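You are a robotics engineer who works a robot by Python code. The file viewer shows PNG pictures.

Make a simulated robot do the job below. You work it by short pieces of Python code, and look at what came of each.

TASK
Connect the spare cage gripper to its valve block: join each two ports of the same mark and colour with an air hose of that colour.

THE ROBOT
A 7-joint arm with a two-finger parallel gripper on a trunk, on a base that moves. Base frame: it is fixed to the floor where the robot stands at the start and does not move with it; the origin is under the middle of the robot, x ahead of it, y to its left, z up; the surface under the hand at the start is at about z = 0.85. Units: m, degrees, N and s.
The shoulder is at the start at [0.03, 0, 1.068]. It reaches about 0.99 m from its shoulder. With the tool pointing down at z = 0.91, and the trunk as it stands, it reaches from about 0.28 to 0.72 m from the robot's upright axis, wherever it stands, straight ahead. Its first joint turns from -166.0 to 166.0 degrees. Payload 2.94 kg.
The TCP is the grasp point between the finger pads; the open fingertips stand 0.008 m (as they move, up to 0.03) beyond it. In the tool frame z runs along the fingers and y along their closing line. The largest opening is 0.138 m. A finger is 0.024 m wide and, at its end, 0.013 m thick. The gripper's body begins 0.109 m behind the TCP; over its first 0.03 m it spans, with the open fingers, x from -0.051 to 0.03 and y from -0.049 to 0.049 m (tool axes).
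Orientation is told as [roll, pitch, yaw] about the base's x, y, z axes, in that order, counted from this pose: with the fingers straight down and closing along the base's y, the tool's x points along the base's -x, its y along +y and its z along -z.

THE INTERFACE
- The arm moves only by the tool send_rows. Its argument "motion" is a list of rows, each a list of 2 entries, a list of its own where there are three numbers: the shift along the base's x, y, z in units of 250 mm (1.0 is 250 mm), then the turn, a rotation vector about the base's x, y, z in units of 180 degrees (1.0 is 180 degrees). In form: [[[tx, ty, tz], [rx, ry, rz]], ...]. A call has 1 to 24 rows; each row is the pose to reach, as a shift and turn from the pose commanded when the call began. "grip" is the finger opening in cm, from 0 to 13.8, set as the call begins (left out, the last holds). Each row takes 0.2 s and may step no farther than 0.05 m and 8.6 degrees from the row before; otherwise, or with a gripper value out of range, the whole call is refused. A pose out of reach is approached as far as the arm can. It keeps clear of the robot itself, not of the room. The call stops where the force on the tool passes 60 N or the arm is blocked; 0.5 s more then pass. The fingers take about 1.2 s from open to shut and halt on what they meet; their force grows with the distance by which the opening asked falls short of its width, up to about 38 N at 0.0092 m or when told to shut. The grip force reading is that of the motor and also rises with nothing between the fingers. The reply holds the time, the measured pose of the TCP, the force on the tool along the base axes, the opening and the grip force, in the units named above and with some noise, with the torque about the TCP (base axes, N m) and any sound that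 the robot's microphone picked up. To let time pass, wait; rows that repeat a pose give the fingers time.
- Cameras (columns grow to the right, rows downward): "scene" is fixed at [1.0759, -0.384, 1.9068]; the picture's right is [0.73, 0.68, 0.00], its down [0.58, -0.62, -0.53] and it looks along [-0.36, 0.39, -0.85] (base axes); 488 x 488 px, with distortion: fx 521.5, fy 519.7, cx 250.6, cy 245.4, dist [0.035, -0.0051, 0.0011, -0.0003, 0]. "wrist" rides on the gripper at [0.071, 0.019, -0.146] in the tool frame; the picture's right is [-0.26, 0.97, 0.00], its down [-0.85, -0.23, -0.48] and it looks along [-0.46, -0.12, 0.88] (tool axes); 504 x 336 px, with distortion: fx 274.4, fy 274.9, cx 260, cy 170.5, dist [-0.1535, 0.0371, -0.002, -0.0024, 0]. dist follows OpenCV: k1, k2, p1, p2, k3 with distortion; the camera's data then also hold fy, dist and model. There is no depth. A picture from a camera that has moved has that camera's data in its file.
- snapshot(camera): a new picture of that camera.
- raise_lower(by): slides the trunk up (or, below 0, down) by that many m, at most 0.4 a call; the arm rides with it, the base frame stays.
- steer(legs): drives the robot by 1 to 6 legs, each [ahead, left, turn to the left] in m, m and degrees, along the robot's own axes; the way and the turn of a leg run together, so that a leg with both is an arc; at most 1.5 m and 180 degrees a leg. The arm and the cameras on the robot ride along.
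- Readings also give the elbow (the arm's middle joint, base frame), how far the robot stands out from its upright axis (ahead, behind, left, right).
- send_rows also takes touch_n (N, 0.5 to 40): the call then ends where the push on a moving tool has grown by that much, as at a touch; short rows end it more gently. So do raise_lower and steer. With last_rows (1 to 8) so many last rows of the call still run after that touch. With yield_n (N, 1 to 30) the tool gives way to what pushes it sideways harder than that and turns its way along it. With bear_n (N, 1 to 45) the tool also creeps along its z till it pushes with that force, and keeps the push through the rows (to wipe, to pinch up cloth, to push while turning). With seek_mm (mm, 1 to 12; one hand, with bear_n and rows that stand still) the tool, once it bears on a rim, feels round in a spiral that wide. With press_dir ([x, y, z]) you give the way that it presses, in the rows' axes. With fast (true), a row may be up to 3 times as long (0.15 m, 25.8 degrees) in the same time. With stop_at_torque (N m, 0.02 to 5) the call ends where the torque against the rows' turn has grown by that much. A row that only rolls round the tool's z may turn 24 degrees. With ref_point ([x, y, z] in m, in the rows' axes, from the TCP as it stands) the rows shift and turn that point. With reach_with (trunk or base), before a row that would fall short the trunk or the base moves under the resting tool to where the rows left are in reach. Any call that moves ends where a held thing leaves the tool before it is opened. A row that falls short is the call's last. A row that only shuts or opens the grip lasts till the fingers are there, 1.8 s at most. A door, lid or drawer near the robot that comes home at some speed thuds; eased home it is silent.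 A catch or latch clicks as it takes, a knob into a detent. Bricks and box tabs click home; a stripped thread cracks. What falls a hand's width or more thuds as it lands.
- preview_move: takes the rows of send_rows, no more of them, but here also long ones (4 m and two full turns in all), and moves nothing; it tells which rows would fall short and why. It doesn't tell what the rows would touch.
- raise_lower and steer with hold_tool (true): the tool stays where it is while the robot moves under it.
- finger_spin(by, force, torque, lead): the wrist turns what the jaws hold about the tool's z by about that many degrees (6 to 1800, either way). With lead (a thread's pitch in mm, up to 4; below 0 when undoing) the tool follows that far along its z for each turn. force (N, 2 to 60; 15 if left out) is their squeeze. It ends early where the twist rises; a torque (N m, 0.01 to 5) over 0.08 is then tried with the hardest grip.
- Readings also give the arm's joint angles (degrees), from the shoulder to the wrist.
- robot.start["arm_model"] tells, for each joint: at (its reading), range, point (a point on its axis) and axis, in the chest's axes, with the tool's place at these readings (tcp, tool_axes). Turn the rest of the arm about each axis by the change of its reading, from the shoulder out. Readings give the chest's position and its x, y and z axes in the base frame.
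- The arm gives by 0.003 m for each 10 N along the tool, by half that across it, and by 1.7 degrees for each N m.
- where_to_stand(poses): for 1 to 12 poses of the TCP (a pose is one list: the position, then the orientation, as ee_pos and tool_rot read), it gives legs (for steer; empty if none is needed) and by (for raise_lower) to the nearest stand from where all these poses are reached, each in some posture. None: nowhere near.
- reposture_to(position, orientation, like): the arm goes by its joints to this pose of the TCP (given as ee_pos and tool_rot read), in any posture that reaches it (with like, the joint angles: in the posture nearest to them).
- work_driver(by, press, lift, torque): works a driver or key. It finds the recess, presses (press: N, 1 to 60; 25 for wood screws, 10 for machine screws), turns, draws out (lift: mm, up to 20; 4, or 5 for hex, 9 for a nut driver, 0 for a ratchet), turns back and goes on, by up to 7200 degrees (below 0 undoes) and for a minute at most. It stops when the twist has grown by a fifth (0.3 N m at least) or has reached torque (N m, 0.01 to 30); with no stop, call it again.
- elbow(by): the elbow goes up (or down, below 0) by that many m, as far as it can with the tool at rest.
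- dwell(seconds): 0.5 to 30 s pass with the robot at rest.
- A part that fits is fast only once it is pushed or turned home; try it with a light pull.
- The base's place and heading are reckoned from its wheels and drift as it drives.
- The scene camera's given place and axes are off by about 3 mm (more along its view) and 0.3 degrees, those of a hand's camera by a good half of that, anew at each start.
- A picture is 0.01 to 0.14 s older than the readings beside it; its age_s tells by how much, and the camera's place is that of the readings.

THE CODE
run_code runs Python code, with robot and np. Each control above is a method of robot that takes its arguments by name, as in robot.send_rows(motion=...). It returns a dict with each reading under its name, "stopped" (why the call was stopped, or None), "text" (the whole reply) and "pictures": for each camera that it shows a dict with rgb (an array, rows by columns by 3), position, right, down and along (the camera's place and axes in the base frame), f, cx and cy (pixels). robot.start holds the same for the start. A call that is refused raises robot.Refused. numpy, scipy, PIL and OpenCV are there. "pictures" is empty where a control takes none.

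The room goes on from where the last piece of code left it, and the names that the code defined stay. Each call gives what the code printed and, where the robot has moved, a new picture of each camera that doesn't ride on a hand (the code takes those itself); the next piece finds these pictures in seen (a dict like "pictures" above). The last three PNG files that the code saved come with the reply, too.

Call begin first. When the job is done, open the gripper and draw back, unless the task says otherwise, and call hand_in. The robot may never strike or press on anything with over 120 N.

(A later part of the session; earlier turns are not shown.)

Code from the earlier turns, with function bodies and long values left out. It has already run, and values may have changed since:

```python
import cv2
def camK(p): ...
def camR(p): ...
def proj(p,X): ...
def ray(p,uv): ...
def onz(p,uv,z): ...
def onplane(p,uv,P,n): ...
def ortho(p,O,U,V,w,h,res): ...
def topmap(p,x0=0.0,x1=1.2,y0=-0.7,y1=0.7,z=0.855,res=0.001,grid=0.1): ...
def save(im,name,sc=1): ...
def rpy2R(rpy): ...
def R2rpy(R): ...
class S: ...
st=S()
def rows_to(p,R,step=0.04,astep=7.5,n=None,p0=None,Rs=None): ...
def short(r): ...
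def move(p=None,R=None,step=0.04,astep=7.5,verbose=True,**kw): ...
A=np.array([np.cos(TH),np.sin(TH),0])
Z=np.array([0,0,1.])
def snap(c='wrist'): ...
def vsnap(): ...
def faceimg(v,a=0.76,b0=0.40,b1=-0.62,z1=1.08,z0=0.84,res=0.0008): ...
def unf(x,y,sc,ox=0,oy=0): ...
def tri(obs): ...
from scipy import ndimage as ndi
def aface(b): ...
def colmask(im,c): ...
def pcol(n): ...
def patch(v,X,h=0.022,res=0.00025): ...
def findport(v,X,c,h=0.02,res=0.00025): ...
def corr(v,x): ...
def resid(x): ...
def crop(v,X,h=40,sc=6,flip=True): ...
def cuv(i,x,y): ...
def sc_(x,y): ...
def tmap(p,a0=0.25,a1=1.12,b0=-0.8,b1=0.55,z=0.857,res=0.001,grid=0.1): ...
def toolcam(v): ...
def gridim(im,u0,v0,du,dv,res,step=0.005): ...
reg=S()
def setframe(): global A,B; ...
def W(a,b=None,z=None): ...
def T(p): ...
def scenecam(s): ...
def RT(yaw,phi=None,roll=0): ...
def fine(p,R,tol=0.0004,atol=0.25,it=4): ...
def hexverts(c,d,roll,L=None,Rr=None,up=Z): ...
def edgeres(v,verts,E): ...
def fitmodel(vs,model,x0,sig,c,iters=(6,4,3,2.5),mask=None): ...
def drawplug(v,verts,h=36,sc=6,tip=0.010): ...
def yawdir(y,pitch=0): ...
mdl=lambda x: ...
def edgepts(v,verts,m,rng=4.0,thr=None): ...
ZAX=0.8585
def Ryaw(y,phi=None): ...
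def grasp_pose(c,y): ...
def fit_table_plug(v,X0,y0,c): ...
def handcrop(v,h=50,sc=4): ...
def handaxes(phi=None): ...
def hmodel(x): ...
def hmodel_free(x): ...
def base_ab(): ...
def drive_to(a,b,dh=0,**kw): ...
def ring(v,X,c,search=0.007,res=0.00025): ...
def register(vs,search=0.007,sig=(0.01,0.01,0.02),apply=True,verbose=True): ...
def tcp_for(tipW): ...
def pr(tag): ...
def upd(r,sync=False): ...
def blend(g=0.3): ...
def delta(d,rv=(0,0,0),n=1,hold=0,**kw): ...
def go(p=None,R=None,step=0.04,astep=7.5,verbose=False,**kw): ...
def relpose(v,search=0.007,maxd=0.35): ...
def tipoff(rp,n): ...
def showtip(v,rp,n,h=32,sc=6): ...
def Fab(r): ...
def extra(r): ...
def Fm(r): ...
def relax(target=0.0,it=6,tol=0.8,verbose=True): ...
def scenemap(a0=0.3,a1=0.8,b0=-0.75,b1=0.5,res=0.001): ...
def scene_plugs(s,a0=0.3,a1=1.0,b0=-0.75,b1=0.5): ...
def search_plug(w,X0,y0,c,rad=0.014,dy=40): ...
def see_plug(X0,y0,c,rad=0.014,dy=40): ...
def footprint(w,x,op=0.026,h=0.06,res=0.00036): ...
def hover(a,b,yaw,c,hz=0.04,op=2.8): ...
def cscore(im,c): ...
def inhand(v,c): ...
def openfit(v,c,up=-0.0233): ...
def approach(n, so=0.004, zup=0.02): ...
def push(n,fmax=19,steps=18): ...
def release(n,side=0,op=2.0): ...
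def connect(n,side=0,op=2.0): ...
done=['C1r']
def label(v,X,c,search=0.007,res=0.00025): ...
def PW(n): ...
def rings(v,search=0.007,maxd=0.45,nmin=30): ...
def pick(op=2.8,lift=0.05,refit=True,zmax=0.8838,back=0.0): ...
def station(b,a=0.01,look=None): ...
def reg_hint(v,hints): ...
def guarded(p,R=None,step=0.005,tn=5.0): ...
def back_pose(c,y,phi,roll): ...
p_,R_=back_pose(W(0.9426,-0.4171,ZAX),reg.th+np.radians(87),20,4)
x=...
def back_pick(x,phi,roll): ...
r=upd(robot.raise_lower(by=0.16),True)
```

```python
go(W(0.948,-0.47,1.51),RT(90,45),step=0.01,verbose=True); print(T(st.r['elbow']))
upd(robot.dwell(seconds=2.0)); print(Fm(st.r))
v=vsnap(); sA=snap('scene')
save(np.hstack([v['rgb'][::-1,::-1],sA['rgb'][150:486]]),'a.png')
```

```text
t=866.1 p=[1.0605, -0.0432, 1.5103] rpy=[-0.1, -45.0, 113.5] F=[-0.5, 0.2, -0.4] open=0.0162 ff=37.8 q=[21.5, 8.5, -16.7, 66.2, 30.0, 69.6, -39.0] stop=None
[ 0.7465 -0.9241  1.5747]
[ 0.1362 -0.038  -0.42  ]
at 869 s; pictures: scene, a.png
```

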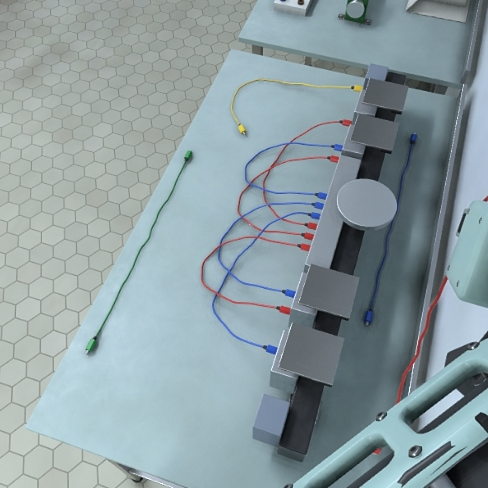

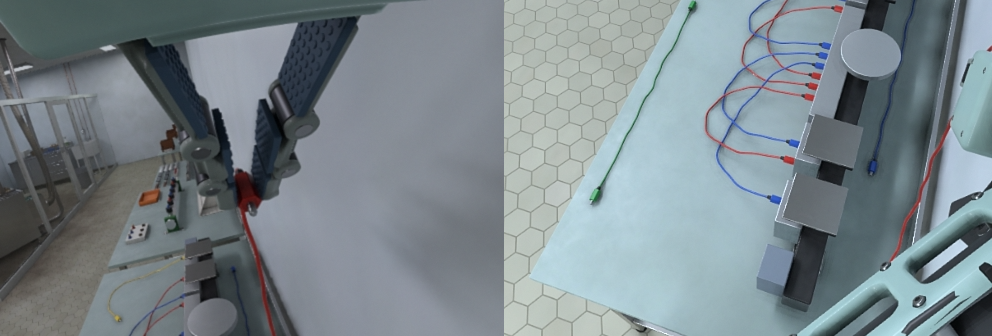

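```python
drive_to(0.70,-1.38); print(Fab(st.r),st.r['opening'])
upd(robot.dwell(seconds=1.5))
drive_to(0.0,-1.38)
drive_to(-0.01,-0.80)
print(T(st.mp),short(st.r))
go(W(0.44,-0.22,1.51),RT(90,45),step=0.01,verbose=True)
upd(robot.dwell(seconds=3.0))
```

```text
base (array([ 0.7017, -1.374 ]), 113.0) stop None
[-0.498   0.1095  0.7   ] 0.0162
base (array([-0.    , -1.3796]), 112.8) stop None
base (array([-0.0213, -0.798 ]), 112.8) stop None
[ 0.2243 -0.2403  1.5104] t=885.9 p=[0.3044, -0.1232, 1.5104] rpy=[0.0, -45.1, 113.3] F=[-0.1, -0.5, 0.0] open=0.0162 ff=37.4 q=[21.5, 8.5, -16.7, 66.2, 30.0, 69.6, -38.9] stop=None
!! time: 889.8
ee_pos: [0.4417, -0.0495, 1.5091]
tool_rot: [-0.2, -45.0, 113.7]
force: [-0.7, -0.9, -0.2]
torque: [-0.04, -0.01, 0.0]
opening: 0.0162
finger_force: 37.6
joint angles: [46.3, 42.4, -13.6, 11.4, 44.3, 93.2, -38.4]
elbow: [0.4058, -0.4648, 1.4673]
out of reach, approached as far as the arm can: row 17 (row 17: the arm is stretched; short by 0.011 m and 0.0 degrees)
joints allow a turn about the tool's z of: [210.0, -130.0]
trunk travel left (down, up): [-0.444, 0.009]
robot x, y, heading: [0.3038, -0.7323, 112.8]
stands out: [0.605, 0.283, 0.283, 0.443]
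chest position: [0.3048, -0.7318, 1.2233]
chest axes: [[-0.389, 0.9212, -0.0001], [-0.9212, -0.389, 0.0001], [0.0001, 0.0001, 1.0]]
t=889.8 p=[0.4417, -0.0495, 1.5091] rpy=[-0.2, -45.0, 113.7] F=[-0.7, -0.9, -0.2] open=0.0162 ff=37.6 q=[46.3, 42.4, -13.6, 11.4, 44.3, 93.2, -38.4] stop=None
at 893 s; pictures: scene
```

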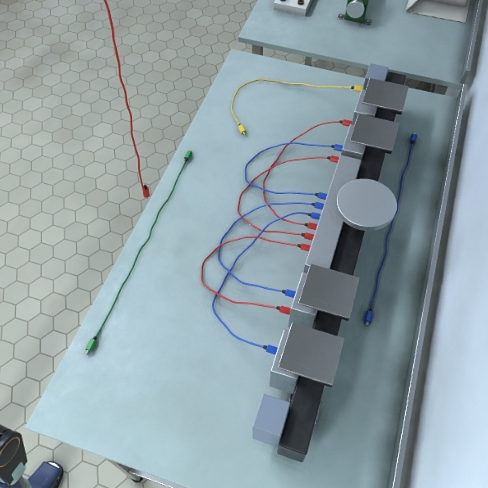

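```python
drive_to(0.0,-0.50,hold_tool=True); print(short(st.r))
go(W(0.455,-0.16,1.51),RT(90,45),step=0.006,verbose=True)
upd(robot.dwell(seconds=8.0))
def tail_scene(c,near,zs=(0.90,0.95,1.0)):
    s=scenecam(snap('scene')); s['position']=s['position']+0.006*A
    m=(cscore(s['rgb'],c)>{'r':55,'b':50}[c]).astype(np.uint8); o=cv2.morphologyEx(m,cv2.MORPH_OPEN,np.ones((4,4),np.uint8))
    lab,n=ndi.label(o); cs_=np.array(ndi.center_of_mass(o,lab,range(1,n+1)))[:,::-1]
    uv0=proj(s,near)[0]; k=np.linalg.norm(cs_-uv0,axis=1).argmin()
    return cs_[k].round(1),[T(onz(s,cs_[k],z)[0]).round(3) for z in zs]
for k in range(5):
    print(tail_scene('r',W(0.455,-0.12,0.96))); robot.dwell(seconds=0.5)
```

```text
base (array([-0.018 , -0.7933]), 113.1) stop None
t=896.6 p=[0.4407, -0.0486, 1.5083] rpy=[-0.1, -44.9, 113.7] F=[0.1, 0.6, -0.9] open=0.0162 ff=37.8 q=[48.3, 47.2, -14.6, 1.2, 46.9, 97.3, -35.0] stop=None
!! time: 897.3
ee_pos: [0.4434, -0.0448, 1.5068]
tool_rot: [-0.1, -44.9, 113.7]
force: [-0.2, 0.4, -0.8]
torque: [-0.01, 0.02, 0.01]
opening: 0.0162
finger_force: 38.2
joint angles: [47.5, 45.0, -14.9, 6.4, 46.5, 95.3, -37.1]
elbow: [0.4165, -0.4487, 1.4557]
out of reach, approached as far as the arm can: row 2 (row 2: joint 4 at its end (1 is at the shoulder); short by 0.008 m and 0.0 degrees)
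joints allow a turn about the tool's z of: [210.0, -130.0]
trunk travel left (down, up): [-0.444, 0.009]
robot x, y, heading: [0.305, -0.727, 113.1]
stands out: [0.602, 0.283, 0.283, 0.447]
chest position: [0.3017, -0.7267, 1.2242]
chest axes: [[-0.3887, 0.9214, -0.0001], [-0.9214, -0.3887, 0.0002], [0.0001, 0.0001, 1.0]]
t=897.3 p=[0.4434, -0.0448, 1.5068] rpy=[-0.1, -44.9, 113.7] F=[-0.2, 0.4, -0.8] open=0.0162 ff=38.2 q=[47.5, 45.0, -14.9, 6.4, 46.5, 95.3, -37.1] stop=None
(array([148. , 187.9]), [array([ 0.341, -0.122,  0.9  ]), array([ 0.365, -0.155,  0.95 ]), array([ 0.389, -0.188,  1.   ])])
(array([161.1, 176.4]), [array([ 0.356, -0.079,  0.9  ]), array([ 0.38 , -0.114,  0.95 ]), array([ 0.403, -0.15 ,  1.   ])])
(array([148.3, 188.2]), [array([ 0.342, -0.123,  0.9  ]), array([ 0.366, -0.156,  0.95 ]), array([ 0.39 , -0.189,  1.   ])])
(array([161. , 176.5]), [array([ 0.356, -0.079,  0.9  ]), array([ 0.38 , -0.114,  0.95 ]), array([ 0.403, -0.15 ,  1.   ])])
(array([148.9, 190.2]), [array([ 0.346, -0.128,  0.9  ]), array([ 0.37 , -0.161,  0.95 ]), array([ 0.394, -0.194,  1.   ])])
at 909 s; pictures: scene
```

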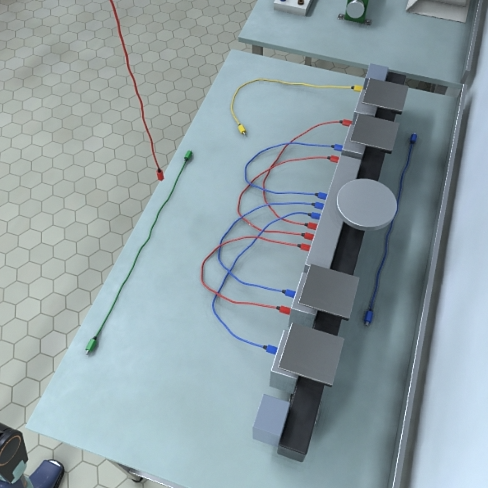

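```python
go(W(0.36,-0.42,1.51),RT(90,45),step=0.008,verbose=True)
drive_to(0.0,-0.55); print(T(st.mp))
go(W(0.45,-0.18,1.50),RT(90,45),step=0.006,verbose=True)
upd(robot.dwell(seconds=10.0))
for k in range(5):
    print(tail_scene('r',W(0.45,-0.12,0.96),zs=(0.965,))); robot.dwell(seconds=0.5)
```

```text
!! time: 912.0
ee_pos: [0.4468, -0.0507, 1.5078]
tool_rot: [0.0, -44.9, 113.7]
force: [0.0, -0.4, 0.1]
torque: [0.01, 0.02, -0.01]
opening: 0.0162
finger_force: 37.6
joint angles: [49.0, 47.3, -14.3, 1.1, 47.1, 97.7, -35.3]
elbow: [0.4259, -0.4474, 1.4437]
out of reach, approached as far as the arm can: row 2 (row 2: joint 4 at its end (1 is at the shoulder); short by 0.009 m and 0.0 degrees)
joints allow a turn about the tool's z of: [200.0, -130.0]
trunk travel left (down, up): [-0.444, 0.009]
robot x, y, heading: [0.305, -0.727, 113.1]
stands out: [0.595, 0.283, 0.283, 0.447]
chest position: [0.3014, -0.7268, 1.2243]
chest axes: [[-0.3888, 0.9213, 0.0], [-0.9213, -0.3888, -0.0002], [-0.0002, 0.0, 1.0]]
t=912.0 p=[0.4468, -0.0507, 1.5078] rpy=[0.0, -44.9, 113.7] F=[0.0, -0.4, 0.1] open=0.0162 ff=37.6 q=[49.0, 47.3, -14.3, 1.1, 47.1, 97.7, -35.3] stop=None
base (array([ 0.0019, -0.5521]), 112.6) stop None
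[0.4052 0.0087 1.5073]
!! time: 915.2
ee_pos: [0.3777, 0.1711, 1.5091]
tool_rot: [0.1, -44.6, 113.6]
force: [0.7, 0.0, -0.3]
torque: [-0.03, 0.03, 0.02]
opening: 0.0162
finger_force: 37.2
joint angles: [50.0, 47.0, -13.9, 1.2, 47.3, 98.5, -36.0]
elbow: [0.3503, -0.2202, 1.444]
out of reach, approached as far as the arm can: row 3 (row 3: joint 4 at its end (1 is at the shoulder); short by 0.007 m and 0.0 degrees)
joints allow a turn about the tool's z of: [200.0, -130.0]
trunk travel left (down, up): [-0.444, 0.009]
robot x, y, heading: [0.226, -0.4976, 112.6]
stands out: [0.585, 0.283, 0.283, 0.453]
chest position: [0.2223, -0.4956, 1.2239]
chest axes: [[-0.3862, 0.9224, -0.0001], [-0.9224, -0.3862, 0.0001], [0.0, 0.0001, 1.0]]
t=915.2 p=[0.3777, 0.1711, 1.5091] rpy=[0.1, -44.6, 113.6] F=[0.7, 0.0, -0.3] open=0.0162 ff=37.2 q=[50.0, 47.0, -13.9, 1.2, 47.3, 98.5, -36.0] stop=None
(array([197.1, 124.9]), [array([0.405, 0.055, 0.965])])
(array([204.5, 107. ]), [array([0.399, 0.119, 0.965])])
(array([197. , 124.5]), [array([0.404, 0.056, 0.965])])
(array([204.5, 107.5]), [array([0.4  , 0.117, 0.965])])
(array([197. , 124.5]), [array([0.404, 0.056, 0.965])])
at 929 s; pictures: scene
```

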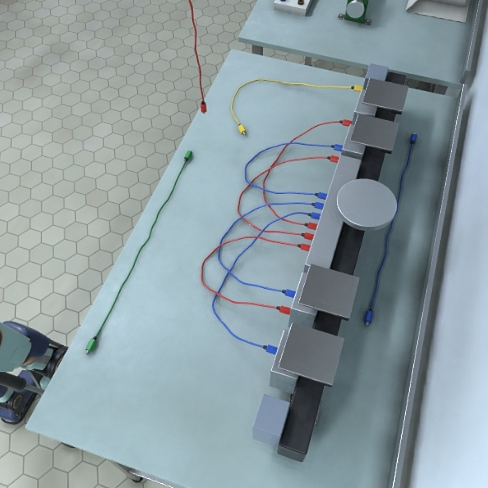

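```python
r=upd(robot.reposture_to(position=list(map(float,W(0.45,-0.18,1.50))),orientation=list(map(float,R2rpy(RT(90,45)))),like=[55,15,-15,60,50,80,-40]),True); print(short(r),extra(r))
upd(robot.dwell(seconds=10.0))
for k in range(5):
    print(tail_scene('r',W(0.45,-0.12,0.96),zs=(0.96,))); robot.dwell(seconds=0.5)
```

```text
t=933.3 p=[0.4871, 0.023, 1.5003] rpy=[-0.4, -45.0, 113.9] F=[0.4, 0.5, -0.2] open=0.0162 ff=37.7 q=[70.4, 18.9, -0.5, 53.5, 42.3, 90.1, -65.1] stop=None []
(array([186. , 172.5]), [array([ 0.435, -0.092,  0.96 ])])
(array([193.9, 179.7]), [array([ 0.46 , -0.106,  0.96 ])])
(array([188.1, 175.3]), [array([ 0.443, -0.098,  0.96 ])])
(array([190.8, 175.7]), [array([ 0.449, -0.097,  0.96 ])])
(array([187.6, 175. ]), [array([ 0.441, -0.097,  0.96 ])])
at 947 s; pictures: scene
```

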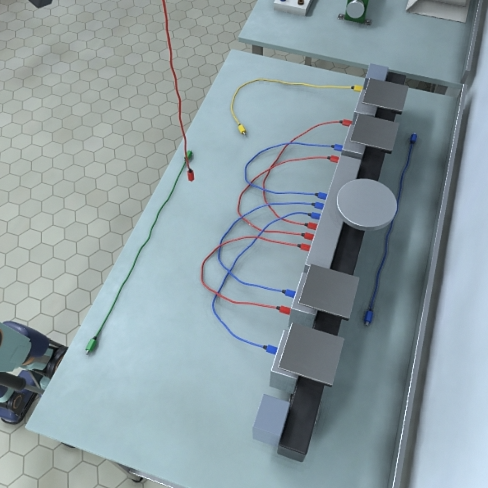

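```python
go(W(0.455,-0.185,1.405),step=0.008)
go(W(0.455,-0.30,1.31),RT(90,40),step=0.01,verbose=True)
go(W(0.46,-0.46,1.16),RT(90,30),step=0.012,verbose=True)
im,s=scenemap(); print(scene_plugs(s,a1=0.72))
```

```text
t=955.8 p=[0.5391, -0.0859, 1.3103] rpy=[0.1, -40.2, 113.7] F=[0.1, 0.1, -0.2] open=0.0162 ff=37.2 q=[78.6, 12.2, -5.8, 91.9, 42.7, 76.5, -95.8] stop=None
t=960.1 p=[0.6072, -0.2285, 1.1575] rpy=[0.4, -29.9, 113.6] F=[0.4, -0.3, 0.7] open=0.0162 ff=38.0 q=[90.7, 19.7, -9.3, 102.7, 35.1, 68.6, -116.9] stop=None
[('r', 0.527, -0.157, 1), ('g', 0.381, -0.516, -89), ('g', 0.372, 0.041, 94), ('y', 0.474, 0.177, -50)]
at 960 s; pictures: scene
```

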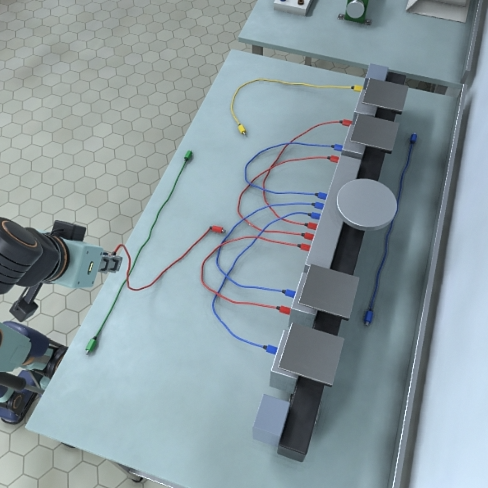

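```python
go(W(0.44,-0.62,1.08),RT(90,25),step=0.012,verbose=True)
im,s=scenemap(); print(scene_plugs(s,a1=0.72))
go(W(0.44,-0.68,1.06),RT(90,20),step=0.012,verbose=True)
im,s=scenemap(); print(scene_plugs(s,a1=0.72)); save(im,'a.png')
```

```text
t=963.7 p=[0.6555, -0.3853, 1.0807] rpy=[0.0, -25.1, 113.6] F=[0.2, -0.5, 0.0] open=0.0162 ff=38.0 q=[103.4, 28.9, -15.1, 101.8, 32.0, 66.8, -135.6] stop=None
[('r', 0.527, -0.157, 1), ('g', 0.381, -0.517, -91), ('g', 0.372, 0.041, 95), ('y', 0.475, 0.176, -53)]
t=965.2 p=[0.6786, -0.4395, 1.0594] rpy=[0.0, -20.1, 113.7] F=[-0.1, -0.5, -0.7] open=0.0162 ff=37.5 q=[106.0, 32.4, -17.2, 98.5, 28.9, 64.8, -138.4] stop=None
[('r', 0.517, -0.189, 72), ('g', 0.381, -0.517, -92), ('g', 0.372, 0.041, 96), ('y', 0.475, 0.176, -53)]
at 965 s; pictures: scene, a.png
```

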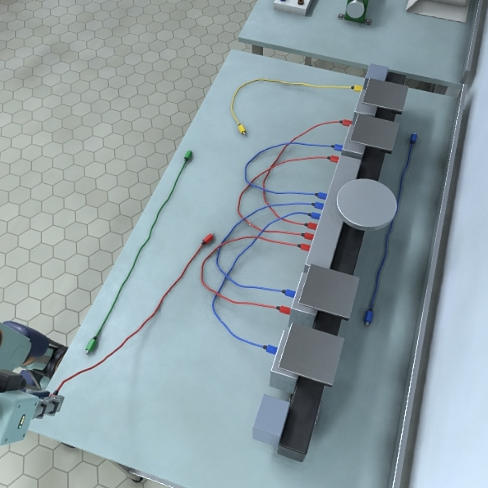

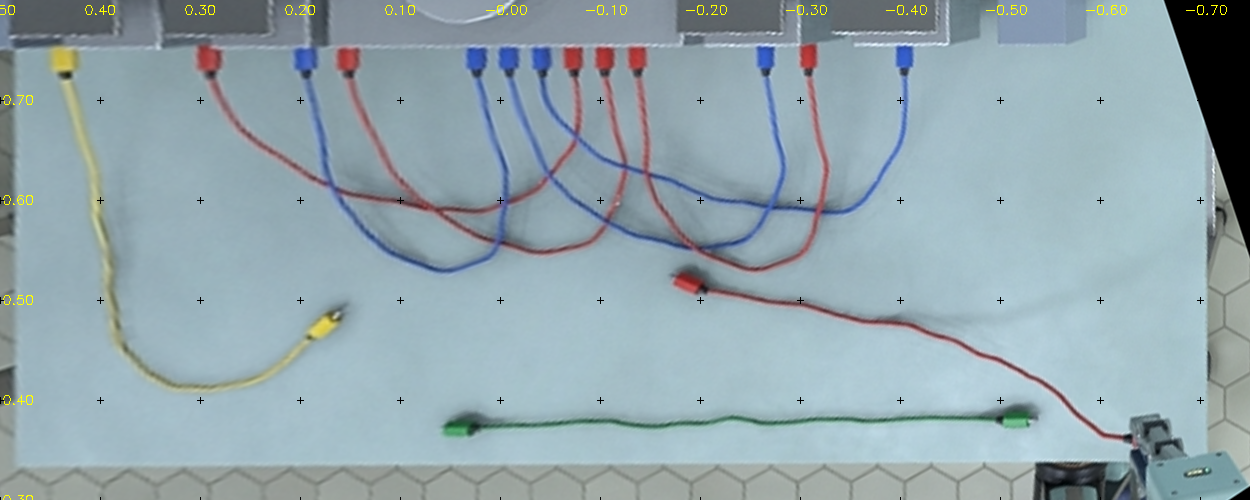

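```python
go(W(0.50,-0.67,0.98),RT(95,20),step=0.012,verbose=True)
go(W(0.60,-0.655,0.905),RT(105,20),step=0.012,verbose=True)
r=delta(-Z*0.03,n=20,touch_n=3.0); print(short(r))
delta(Z*0.001); delta([0,0,0],hold=3,grip=3.0); go(st.p+Z*0.05,step=0.01)
go(W(0.50,-0.50,1.20),RT(70,15),verbose=True)
r=upd(robot.raise_lower(by=-0.155),True); print(r['chest position'])
h=st.r['robot x, y, heading'][2]
drive_to(0.0,-0.55,np.degrees(reg.th)-h,hold_tool=True); print(short(st.r))
im,s=scenemap(); print(scene_plugs(s,a1=0.72))
```

```text
t=967.5 p=[0.7307, -0.4052, 0.98] rpy=[0.2, -19.6, 118.8] F=[0.1, -0.5, 0.6] open=0.0162 ff=37.4 q=[105.2, 46.9, -13.6, 86.7, 30.2, 62.0, -139.4] stop=None
t=970.2 p=[0.8166, -0.3519, 0.9043] rpy=[-0.2, -20.2, 128.7] F=[0.2, -0.6, 0.8] open=0.0162 ff=37.8 q=[104.4, 69.9, -10.3, 52.8, 27.7, 71.9, -137.0] stop=None
t=974.0 p=[0.8169, -0.3527, 0.8836] rpy=[-0.2, -20.2, 128.6] F=[0.8, 0.1, 1.5] open=0.0162 ff=37.8 q=[104.7, 72.2, -9.9, 51.8, 27.7, 70.7, -137.3] stop=stopped in row 17: the force on the tool changed by as much as was asked; the commanded pose now lies on the row's line, as far along as the tool got
t=979.8 p=[0.6598, -0.251, 1.1997] rpy=[0.1, -14.7, 93.8] F=[-0.2, 1.5, -0.5] open=0.0295 ff=0.0 q=[79.5, 17.8, -18.6, 94.1, 21.8, 67.4, -86.4] stop=None
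[0.224, -0.4971, 1.0691]
base (array([-0.0011, -0.5495]), 23.2) stop None
t=995.0 p=[0.6634, -0.256, 1.0461] rpy=[0.4, -14.8, 93.1] F=[0.6, -0.2, 0.0] open=0.0295 ff=0.1 q=[19.3, 13.2, 19.6, 100.4, 10.9, 62.7, -74.8] stop=None
[('r', 0.597, -0.649, -54), ('r', 0.524, -0.167, 45), ('g', 0.381, -0.516, -89), ('g', 0.372, 0.041, 96), ('y', 0.474, 0.176, -52)]
at 995 s; pictures: scene
```

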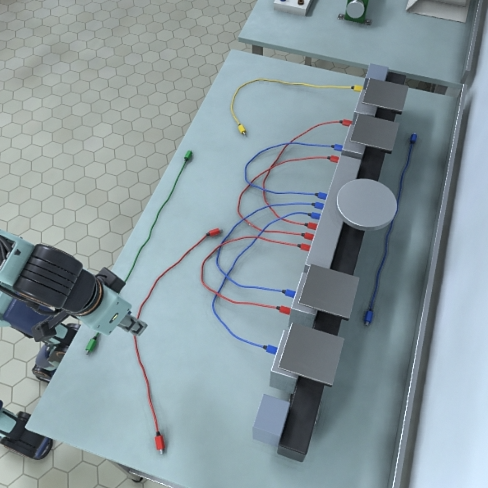

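```python
go(W(0.60,-0.50,1.03),RT(0),grip=8); v=vsnap(); register([v],search=0.013); 
drive_to(0.01,-0.30)
go(W(0.62,-0.25,1.02),RT(0)); v2=vsnap(); register([v2],search=0.009)
im,s=scenemap(); L=scene_plugs(s,a1=0.72); print(L)
go(W(0.52,-0.17,1.0),RT(45))
save(hover(0.526,-0.168,45,'r',op=2.4,hz=0.05),'a.png')
```

```text
reg ['vR', 'L_C3b', 'L_C4b', 'C4r', 'L_C4r', 'Rv', 'L_Rv'] da,db,dz mm [ 0.2 -6.8  1.2] dth -0.62 rms px 0.07
base (array([ 0.014 , -0.2971]), 23.2) stop None
reg ['vb1', 'L_vb2', 'L_vb3', 'L_vb4', 'vr4', 'L_vr4', 'vR', 'L_vR', 'L_C3b', 'L_C3r', 'L_C4r'] da,db,dz mm [ 0.7  0.8 -0.1] dth 0.01 rms px 0.07
[('r', 0.597, -0.649, -54), ('r', 0.519, -0.171, -86), ('g', 0.381, -0.516, -88), ('y', 0.474, 0.177, -49)]
t=1005.3 p=[0.5518, 0.0527, 0.9318] rpy=[-0.1, -14.7, 68.1] F=[0.4, 0.6, 0.6] open=0.0246 ff=0.2 q=[6.0, 19.8, 18.2, 112.2, 3.5, 36.6, -36.8] stop=None
plug [ 0.5252 -0.1675  0.8585] yaw 39.7 score 94 rms 0.21 n 72
at 1006 s; pictures: scene, a.png
```

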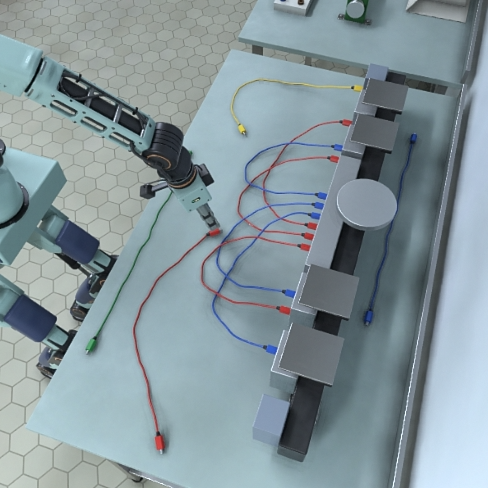

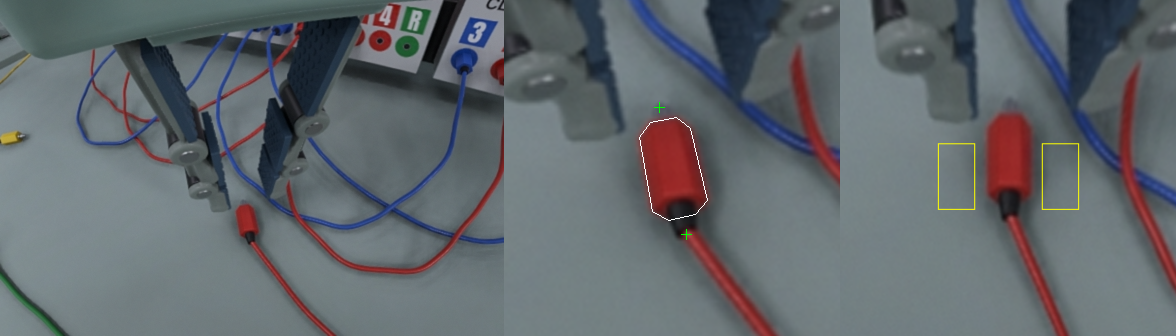

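```python
if pick(op=2.4):
    go(W(0.54,-0.19,1.04),RT(35),step=0.02); go(W(0.66,-0.21,1.03),RT(0),step=0.02)
    ok=connect('vr4',side=-1); print(ok)
    im,s=scenemap(); L=[p_ for p_ in scene_plugs(s,a1=0.72)]; print(L)
```

```text
plug [ 0.5242 -0.1679  0.8585] yaw 39.9 score 86 rms 0.27 n 79
touch True z 0.8819 [-0.3  0.4  0.5]
open fit [ 0.0113 -0.     -0.0233  0.0213 -0.0034  0.2225] 0.64 82
shut 0.0162 37.4 [ 0.2  0.5 -0.6]
inhand [ 0.0111 -0.0011 -0.0233 -0.0678  0.0004  0.3225] 0.81 77 open 0.0162 [ 0.2 -0.1 -0. ]
reg ['L_vb3', 'L_vb4', 'L_vr1', 'L_vr2', 'L_C3r', 'L_C4b', 'C4r', 'L_C4r'] da,db,dz mm [1.3 0.5 0.5] dth -0.03 rms px 0.1
 off [-14.5   0.7  -0.6] 0.07 7 [ 0.12 -0.02 -0.02] [-0.2 -0.3 -0.3]
 off [-8.2 -0.3 -0.4] 0.06 7 [ 0.12 -0.05 -0.01] [-0.  -0.2  0. ]
 off [-3.9 -0.3  0.4] 0.07 7 [ 0.09  0.04 -0.02] [-0.  -0.5 -0.2]
  0 [-2.2 -0.2  0.2] [ 0.  -0.6  0.3] 
  1 [-0.6 -0.2  0.2] [-3.2 -0.6  0.1] 
  2 [ 0.1 -0.2  0.2] [-3.7  0.1  0.1] 
  3 [ 1.5 -0.2  0.2] [-6.4 -0.8 -0.1] 
  4 [ 2.1 -0.2  0.2] [-8.4  0.3  0.6] 
  5 [ 2.8 -0.2  0.2] [-11.7  -0.3   0.9] 
  6 [ 5.7 -0.2  0.2] [-10.1  -1.    0.6] 
  7 [ 7.3 -0.2  0.1] [-10.9  -0.1   0.5] ['heard: snap']
  8 [ 7.4 -0.2  0.1] [-14.7  -0.9   0.4] 
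  9 [ 7.4 -0.2  0. ] [-19.1  -0.8   1.9] 
pull [ 7.4 -0.2  0.1] [ 4.3  0.4 -1.1]
open 0.0197 0.0 [-0.3 -0.1 -0. ] []
lift None [-0.3 -0.6  0.1] []
True
[('r', 0.597, -0.65, -55), ('g', 0.381, -0.515, -88), ('g', 0.372, 0.041, 95)]
at 1048 s; pictures: scene, p.png, a.png
```

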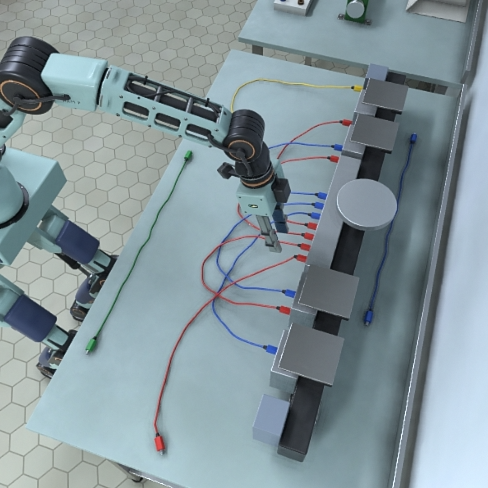

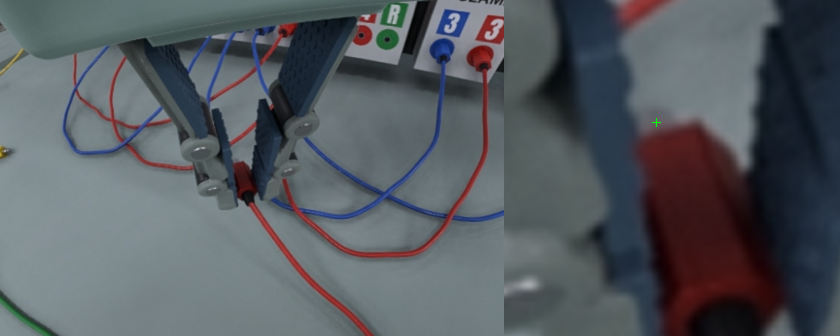

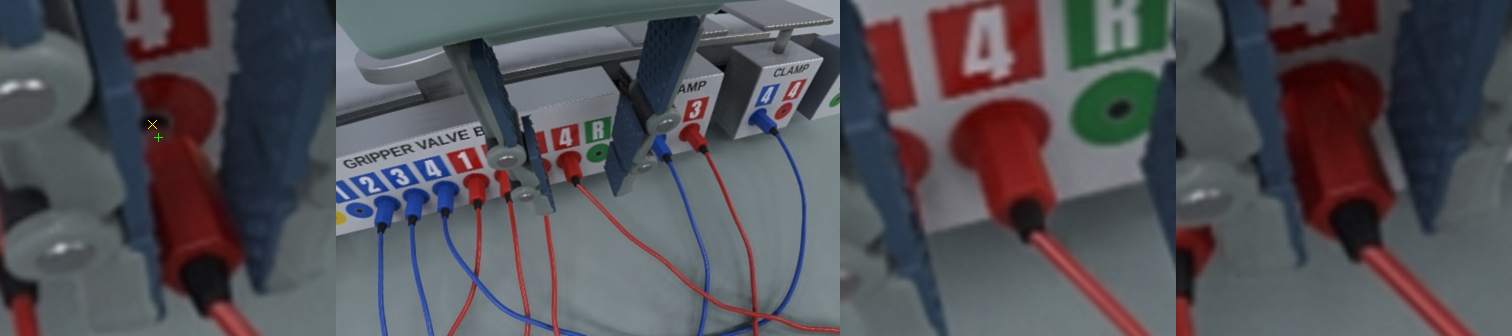

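```python
station(-0.47)
go(W(0.59,-0.63,1.0),RT(-55))
save(hover(0.599,-0.651,-55,'r'),'a.png')
```

```text
base (array([ 0.0059, -0.4719]), 23.0) stop None
reg ['vR', 'L_vR', 'L_C3b', 'L_C3r', 'C4r', 'L_C4r'] da,db,dz mm [-2.3 -2.4 -0.7] dth -0.02 rms px 0.06
t=1055.7 p=[0.8022, -0.3496, 0.9206] rpy=[0.2, -15.0, -31.8] F=[0.2, -1.3, -0.1] open=0.0276 ff=0.1 q=[3.5, 32.5, -12.7, 93.1, -4.4, 43.7, 44.1] stop=None
plug [ 0.5995 -0.6491  0.8585] yaw -52.6 score 90 rms 0.28 n 73
at 1056 s; pictures: scene, a.png
```

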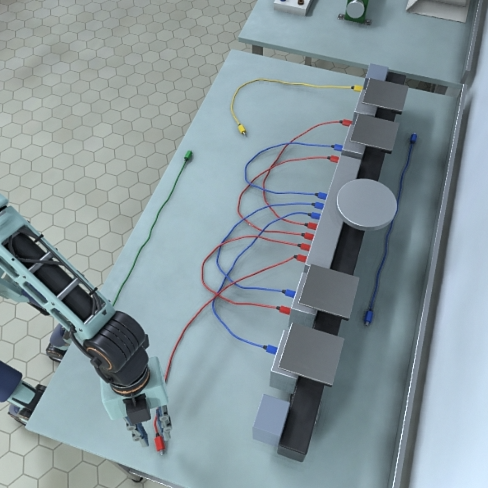

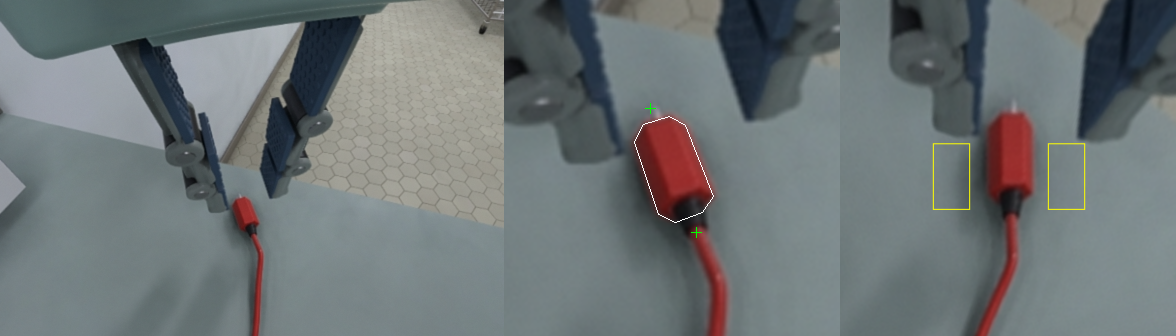

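```python
if pick():
    go(W(0.59,-0.55,1.01),RT(-25),step=0.02); go(W(0.665,-0.47,1.0),RT(0),step=0.02)
    ok=connect('C4r',side=-0.5); print(ok)
    if ok:
        station(-0.20)
        go(W(0.42,0.0,1.02),RT(85))
        save(hover(0.374,0.041,92,'g'),'p.png')
```

```text
plug [ 0.5988 -0.65    0.8585] yaw -53.2 score 87 rms 0.30 n 78
touch True z 0.8816 [-0.4 -0.1  0.8]
open fit [ 0.0105  0.0005 -0.0233  0.0097 -0.0031 -0.0482] 0.58 85
shut 0.0158 37.1 [-0.4  0.3 -0.3]
inhand [ 0.0104 -0.0008 -0.0233 -0.0237 -0.0019  0.1968] 0.94 81 open 0.0158 [ 0.3  0.2 -0.6]
reg ['L_C3r', 'Rv'] da,db,dz mm [-0.   0.6  0.2] dth -0.11 rms px 0.04
 off [-16.2   0.5  -0.6] 0.03 4 [-0.04 -0.02 -0.24] [ 0.3 -0.  -0.2]
 off [-8.4 -0.9  0.3] 0.02 3 [-0.11  0.1  -0.25] [-0.1  0.3 -0.4]
 off [-3.8  0.5 -0.3] 0.01 3 [-0.04 -0.06 -0.24] [-0.   0.3 -0. ]
  0 [-1.7 -0.4  0.1] [ 0.3  0.2 -0. ] 
  1 [-0.5 -0.2  0.2] [-2.  -0.9  0.2] 
  2 [ 0.5 -0.3  0.1] [-3.9 -0.5  1.6] 
  3 [ 1.7 -0.3  0.1] [-5.9 -0.7  0.4] 
  4 [ 2.4 -0.2  0.1] [-8.2 -1.1  0.2] 
  5 [ 3.2 -0.3  0.1] [-10.8  -0.3   0.6] 
  6 [ 4.  -0.3  0.1] [-13.8  -0.3   1.1] 
  7 [ 7.8 -0.1  0.1] [-10.9   0.2   0.9] ['heard: snap']
  8 [ 7.8 -0.2  0. ] [-14.7  -0.5   1.1] 
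  9 [ 7.8 -0.1 -0. ] [-19.6  -0.6  -0.1] 
pull [ 7.8 -0.2  0.1] [ 4.9  1.1 -0.8]
open 0.0198 0.0 [-0.  -0.2  0.1] []
lift None [-1.  -0.   0.7] []
True
base (array([ 0.0065, -0.1958]), 23.2) stop None
reg ['vP', 'L_vP', 'vb1', 'L_vb1', 'L_vb2', 'L_vb3', 'L_vb4', 'L_vr4', 'vR', 'L_vR', 'L_C4b'] da,db,dz mm [-0.7  1.7  0.1] dth -0.02 rms px 0.06
t=1105.0 p=[0.3385, 0.1857, 0.923] rpy=[0.2, -15.3, 114.9] F=[0.4, 0.0, -0.3] open=0.0276 ff=0.0 q=[0.6, 13.2, 28.3, 124.7, 12.6, 37.9, -74.9] stop=None
plug [0.3752 0.0373 0.8585] yaw 91.0 score 70 rms 0.19 n 75
at 1105 s; pictures: scene, a.png, p.png
```

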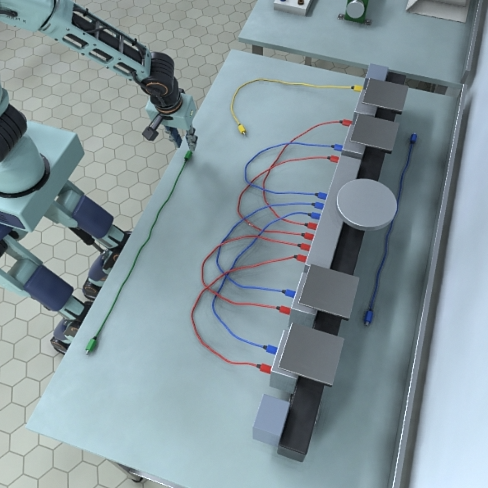

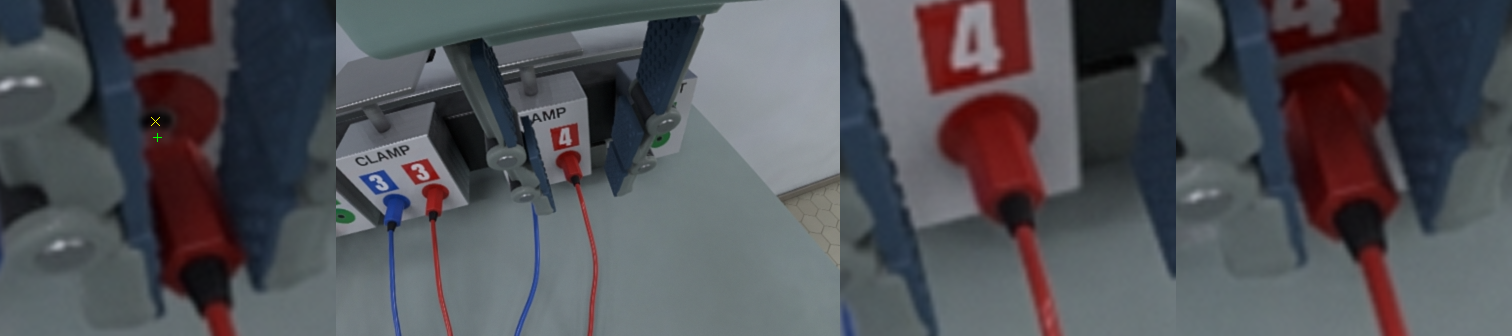

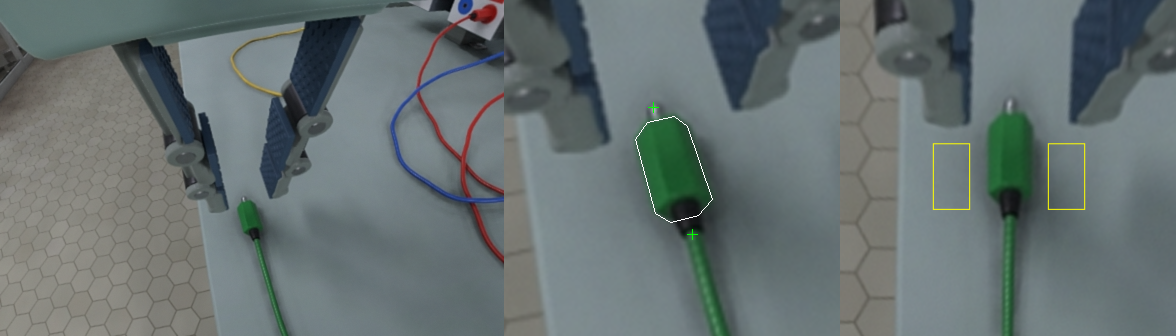

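```python
if pick():
    go(W(0.48,0.02,1.02),RT(75),step=0.02); go(W(0.64,0.0,1.04),RT(55),step=0.015,verbose=True)
    go(W(0.66,-0.14,1.10),RT(25),step=0.02); go(W(0.665,-0.24,1.06),RT(0),step=0.02)
    ok=connect('vR',side=-1); print(ok)
    im,s=scenemap(); L=[p_ for p_ in scene_plugs(s,a1=0.72)]; print(L)
```

```text
plug [0.3746 0.0373 0.8585] yaw 91.5 score 68 rms 0.55 n 79
touch True z 0.8814 [ 0.1 -0.2 -0.3]
open fit [ 0.0096  0.0008 -0.0233  0.0069 -0.0022  0.2156] 0.5 84
open fit [ 0.0108  0.0002 -0.0233  0.0018 -0.0017  0.2425] 0.53 83
shut 0.016 37.6 [-0.2 -0.1 -0.1]
inhand [ 0.0106 -0.0004 -0.0233 -0.0012 -0.0011  0.3203] 0.96 79 open 0.016 [0.  0.1 0.2]
t=1118.9 p=[0.594, 0.2637, 1.0413] rpy=[0.3, -15.2, 77.7] F=[0.4, 0.9, 0.3] open=0.0160 ff=37.6 q=[-5.2, 34.8, 15.0, 69.0, 1.2, 65.2, -38.4] stop=None
reg ['L_vb4', 'L_vr1', 'L_vr2', 'L_vr3', 'vR', 'L_C3r', 'L_C4b', 'L_C4r', 'Rv'] da,db,dz mm [ 0.9 -1.3  0.1] dth 0.07 rms px 0.15
 off [-14.2   0.4  -0.7] 0.04 7 [-0.03  0.17  0.31] [-0.  -0.2 -0.5]
 off [-8.5 -0.3 -0.3] 0.05 6 [-0.05  0.15  0.29] [-0.   0.1 -0.1]
 off [-4.   0.1  0.4] 0.04 5 [-0.04  0.16  0.3 ] [-0.1 -0.2 -0.4]
  0 [-2.1  0.8  0.4] [0. 0. 0.] 
  1 [-0.6 -0.1  0.3] [-1.7 -0.6 -0.1] 
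  2 [ 0.2 -0.1  0.3] [-3.2 -0.   0.5] 
  3 [ 1.7 -0.   0.3] [-5.7 -0.   0.8] 
  4 [ 2.4 -0.1  0.3] [-8.6  0.7  1.5] 
  5 [ 3.  -0.1  0.3] [-10.5   0.4   0.8] 
  6 [ 3.7 -0.1  0.3] [-13.1  -0.4   0.5] 
  7 [ 6.9 -0.1  0.2] [-9.6  0.5  1.3] ['heard: snap']
  8 [ 7.8 -0.1  0.2] [-12.8   0.    1.5] 
  9 [ 7.8 -0.1  0.2] [-15.6  -0.4   0.4] 
  10 [ 7.8 -0.1 -0.1] [-21.3  -0.1   0.3] 
pull [ 7.8 -0.1  0.1] [ 4.8 -0.4 -1.2]
open 0.0198 0.1 [ 0.2 -0.  -0. ] []
lift None [-0.5 -0.1  0. ] []
True
[('g', 0.383, -0.432, -89)]
at 1152 s; pictures: scene, p.png, a.png
```

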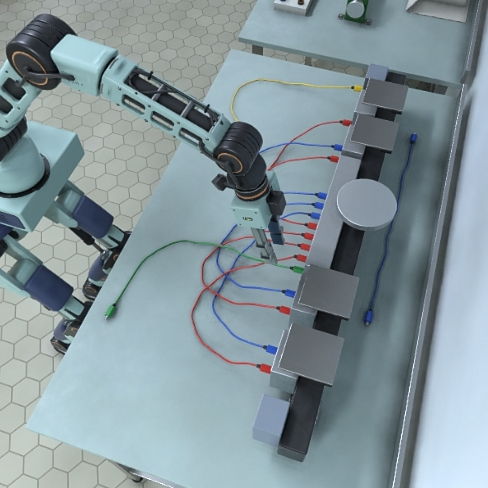

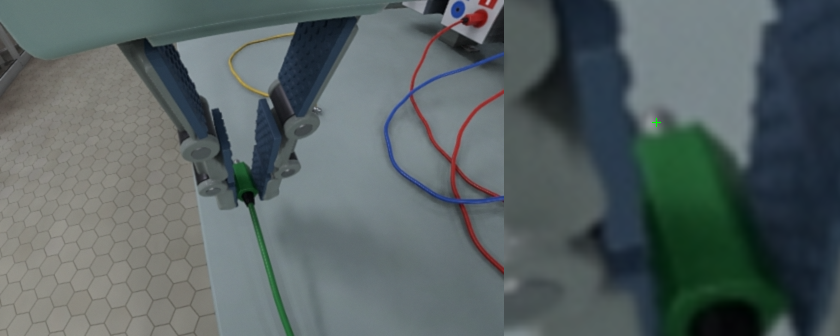

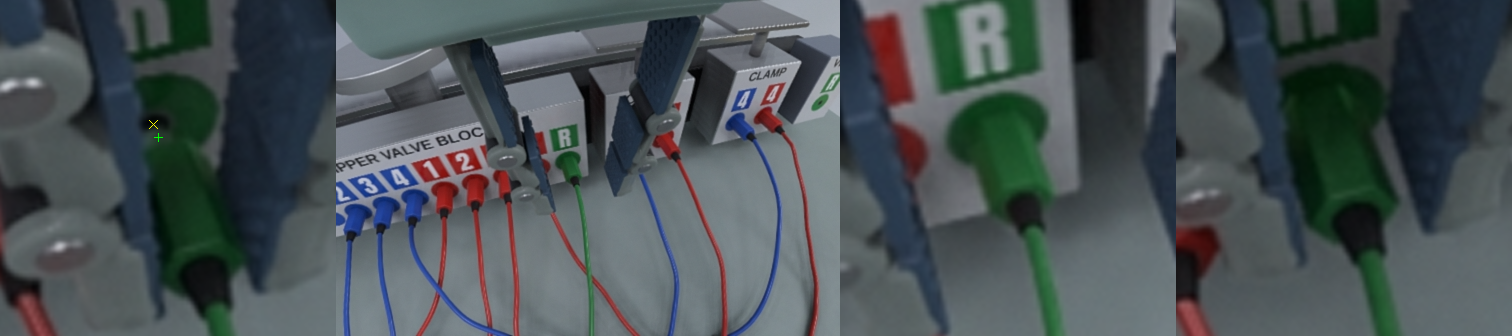

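```python
station(-0.45)
go(W(0.42,-0.42,1.02),RT(-85))
save(hover(0.385,-0.433,-92,'g'),'a.png')
```

```text
base (array([ 0.0145, -0.455 ]), 22.8) stop None
reg ['L_vr4', 'L_vR', 'L_C3b', 'L_C3r', 'L_C4b', 'L_C4r'] da,db,dz mm [ 1.3 -0.6  0.1] dth -0.19 rms px 0.06
t=1161.5 p=[0.5265, -0.2257, 0.9195] rpy=[0.0, -15.0, -68.9] F=[-1.1, 0.7, -0.4] open=0.0277 ff=0.0 q=[-25.2, 10.8, -9.1, 126.7, -16.7, 48.7, 119.7] stop=None
plug [ 0.3845 -0.434   0.8585] yaw -93.7 score 57 rms 0.19 n 74
at 1162 s; pictures: scene, a.png
```

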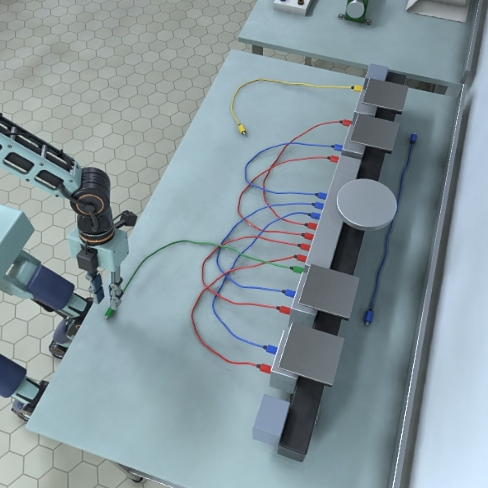

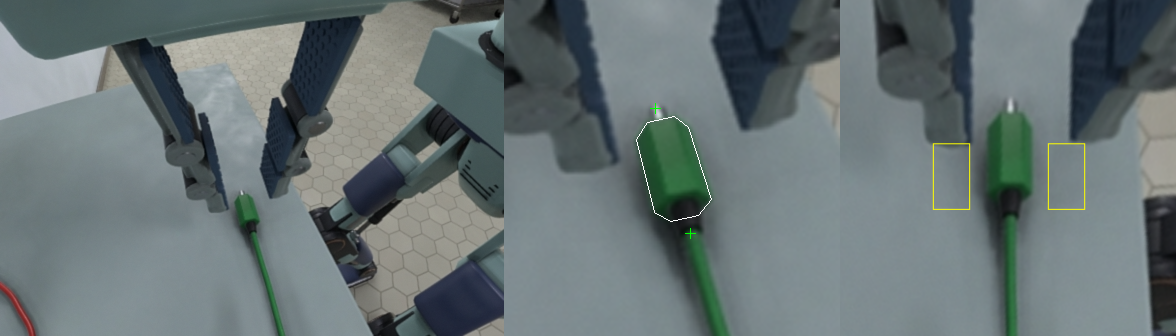

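```python
if pick():
    go(W(0.45,-0.49,1.02),RT(-70),step=0.02); go(W(0.56,-0.55,1.02),RT(-35),step=0.02); go(W(0.665,-0.562,1.0),RT(0),step=0.02,verbose=True)
    im1=approach('Rv'); print(st.rp['names']); save(np.hstack([st.v['rgb'][::-1,::-1],im1]),'a.png')
```

```text
plug [ 0.3843 -0.4343  0.8585] yaw -93.8 score 51 rms 0.25 n 80
touch True z 0.8814 [ 0.4 -0.7 -0.3]
open fit [ 0.0104 -0.0014 -0.0233 -0.0023 -0.0031 -0.0205] 0.26 85
shut 0.0165 37.4 [ 0.1 -0.   0.1]
inhand [ 0.0096 -0.001  -0.0233 -0.0201 -0.0035  0.0695] 0.96 77 open 0.0161 [0.3 0.2 0.2]
t=1174.6 p=[0.8397, -0.2475, 0.9989] rpy=[0.0, -15.1, 22.8] F=[-0.8, 0.8, -0.9] open=0.0161 ff=37.7 q=[11.4, 32.9, 0.6, 77.7, 3.0, 54.5, -12.2] stop=None
reg ['L_C4b', 'L_C4r'] da,db,dz mm [-0.7  0.4 -0. ] dth 0.0 rms px 0.01
 off [-15.4   1.   -1. ] 0.03 3 [0.02 0.1  0.2 ] [-0.2 -0.1 -0.3]
 off [-9.  -0.2 -0. ] 0.02 2 [0.05 0.15 0.16] [ 0.1  0.3 -0.1]
 off [-4.3  0.4 -0.1] 0.02 2 [0.03 0.18 0.23] [-0.3 -0.3 -0.2]
['L_C4b', 'L_C4r']
at 1181 s; pictures: scene, p.png, a.png
```

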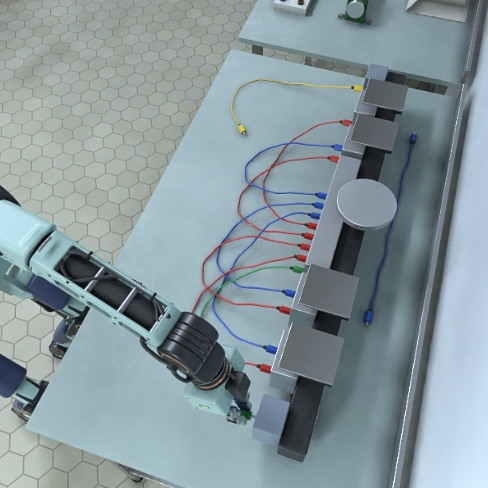

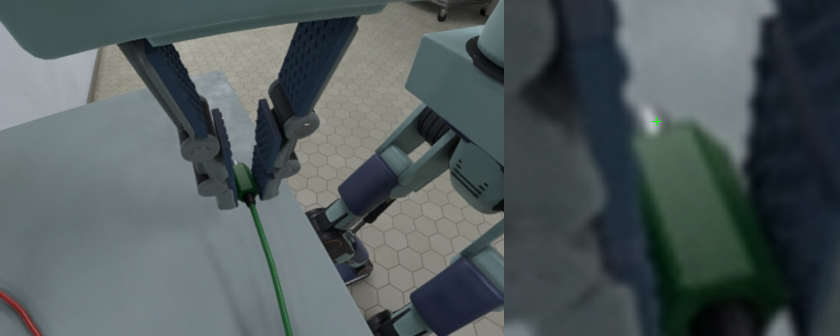

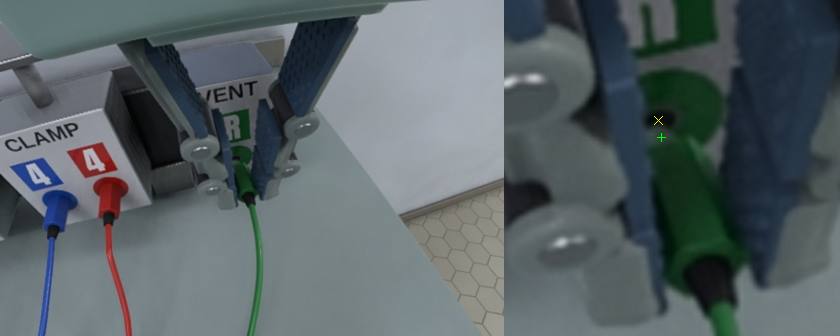

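```python
if push('Rv'):
    im=release('Rv',0)
    if im is not None: done.append('Rv'); save(im,'a.png')
print(done)
```

```text
0 [-1.9  0.2 -0.3] [ 0.2  0.2 -0.4] 
Traceback (most recent call last):
  File "code88", line 2, in <module>
    if push('Rv'):
       ~~~~^^^^^^
  File "code36", line 23, in push
    r=delta(A*0.002+B*lat[0]+Z*lat[1],hold=2); ex=extra(r)[1:]; v=vsnap(); ex+=extra(st.r)[1:]; rp=relpose(v); off=tipoff(rp,n); F=Fm(st.r)
                                                                                                                   ~~~~~~^^^^^^
  File "code26", line 27, in tipoff
    def tipoff(rp,n): return T(rp['p']+rp['R']@(tipH[0]*FW+tipH[1]*LF+tipH[2]*UP))-T(PW(n))
                               ~~^^^^^
TypeError: 'NoneType' object is not subscriptable
at 1183 s; pictures: scene
```

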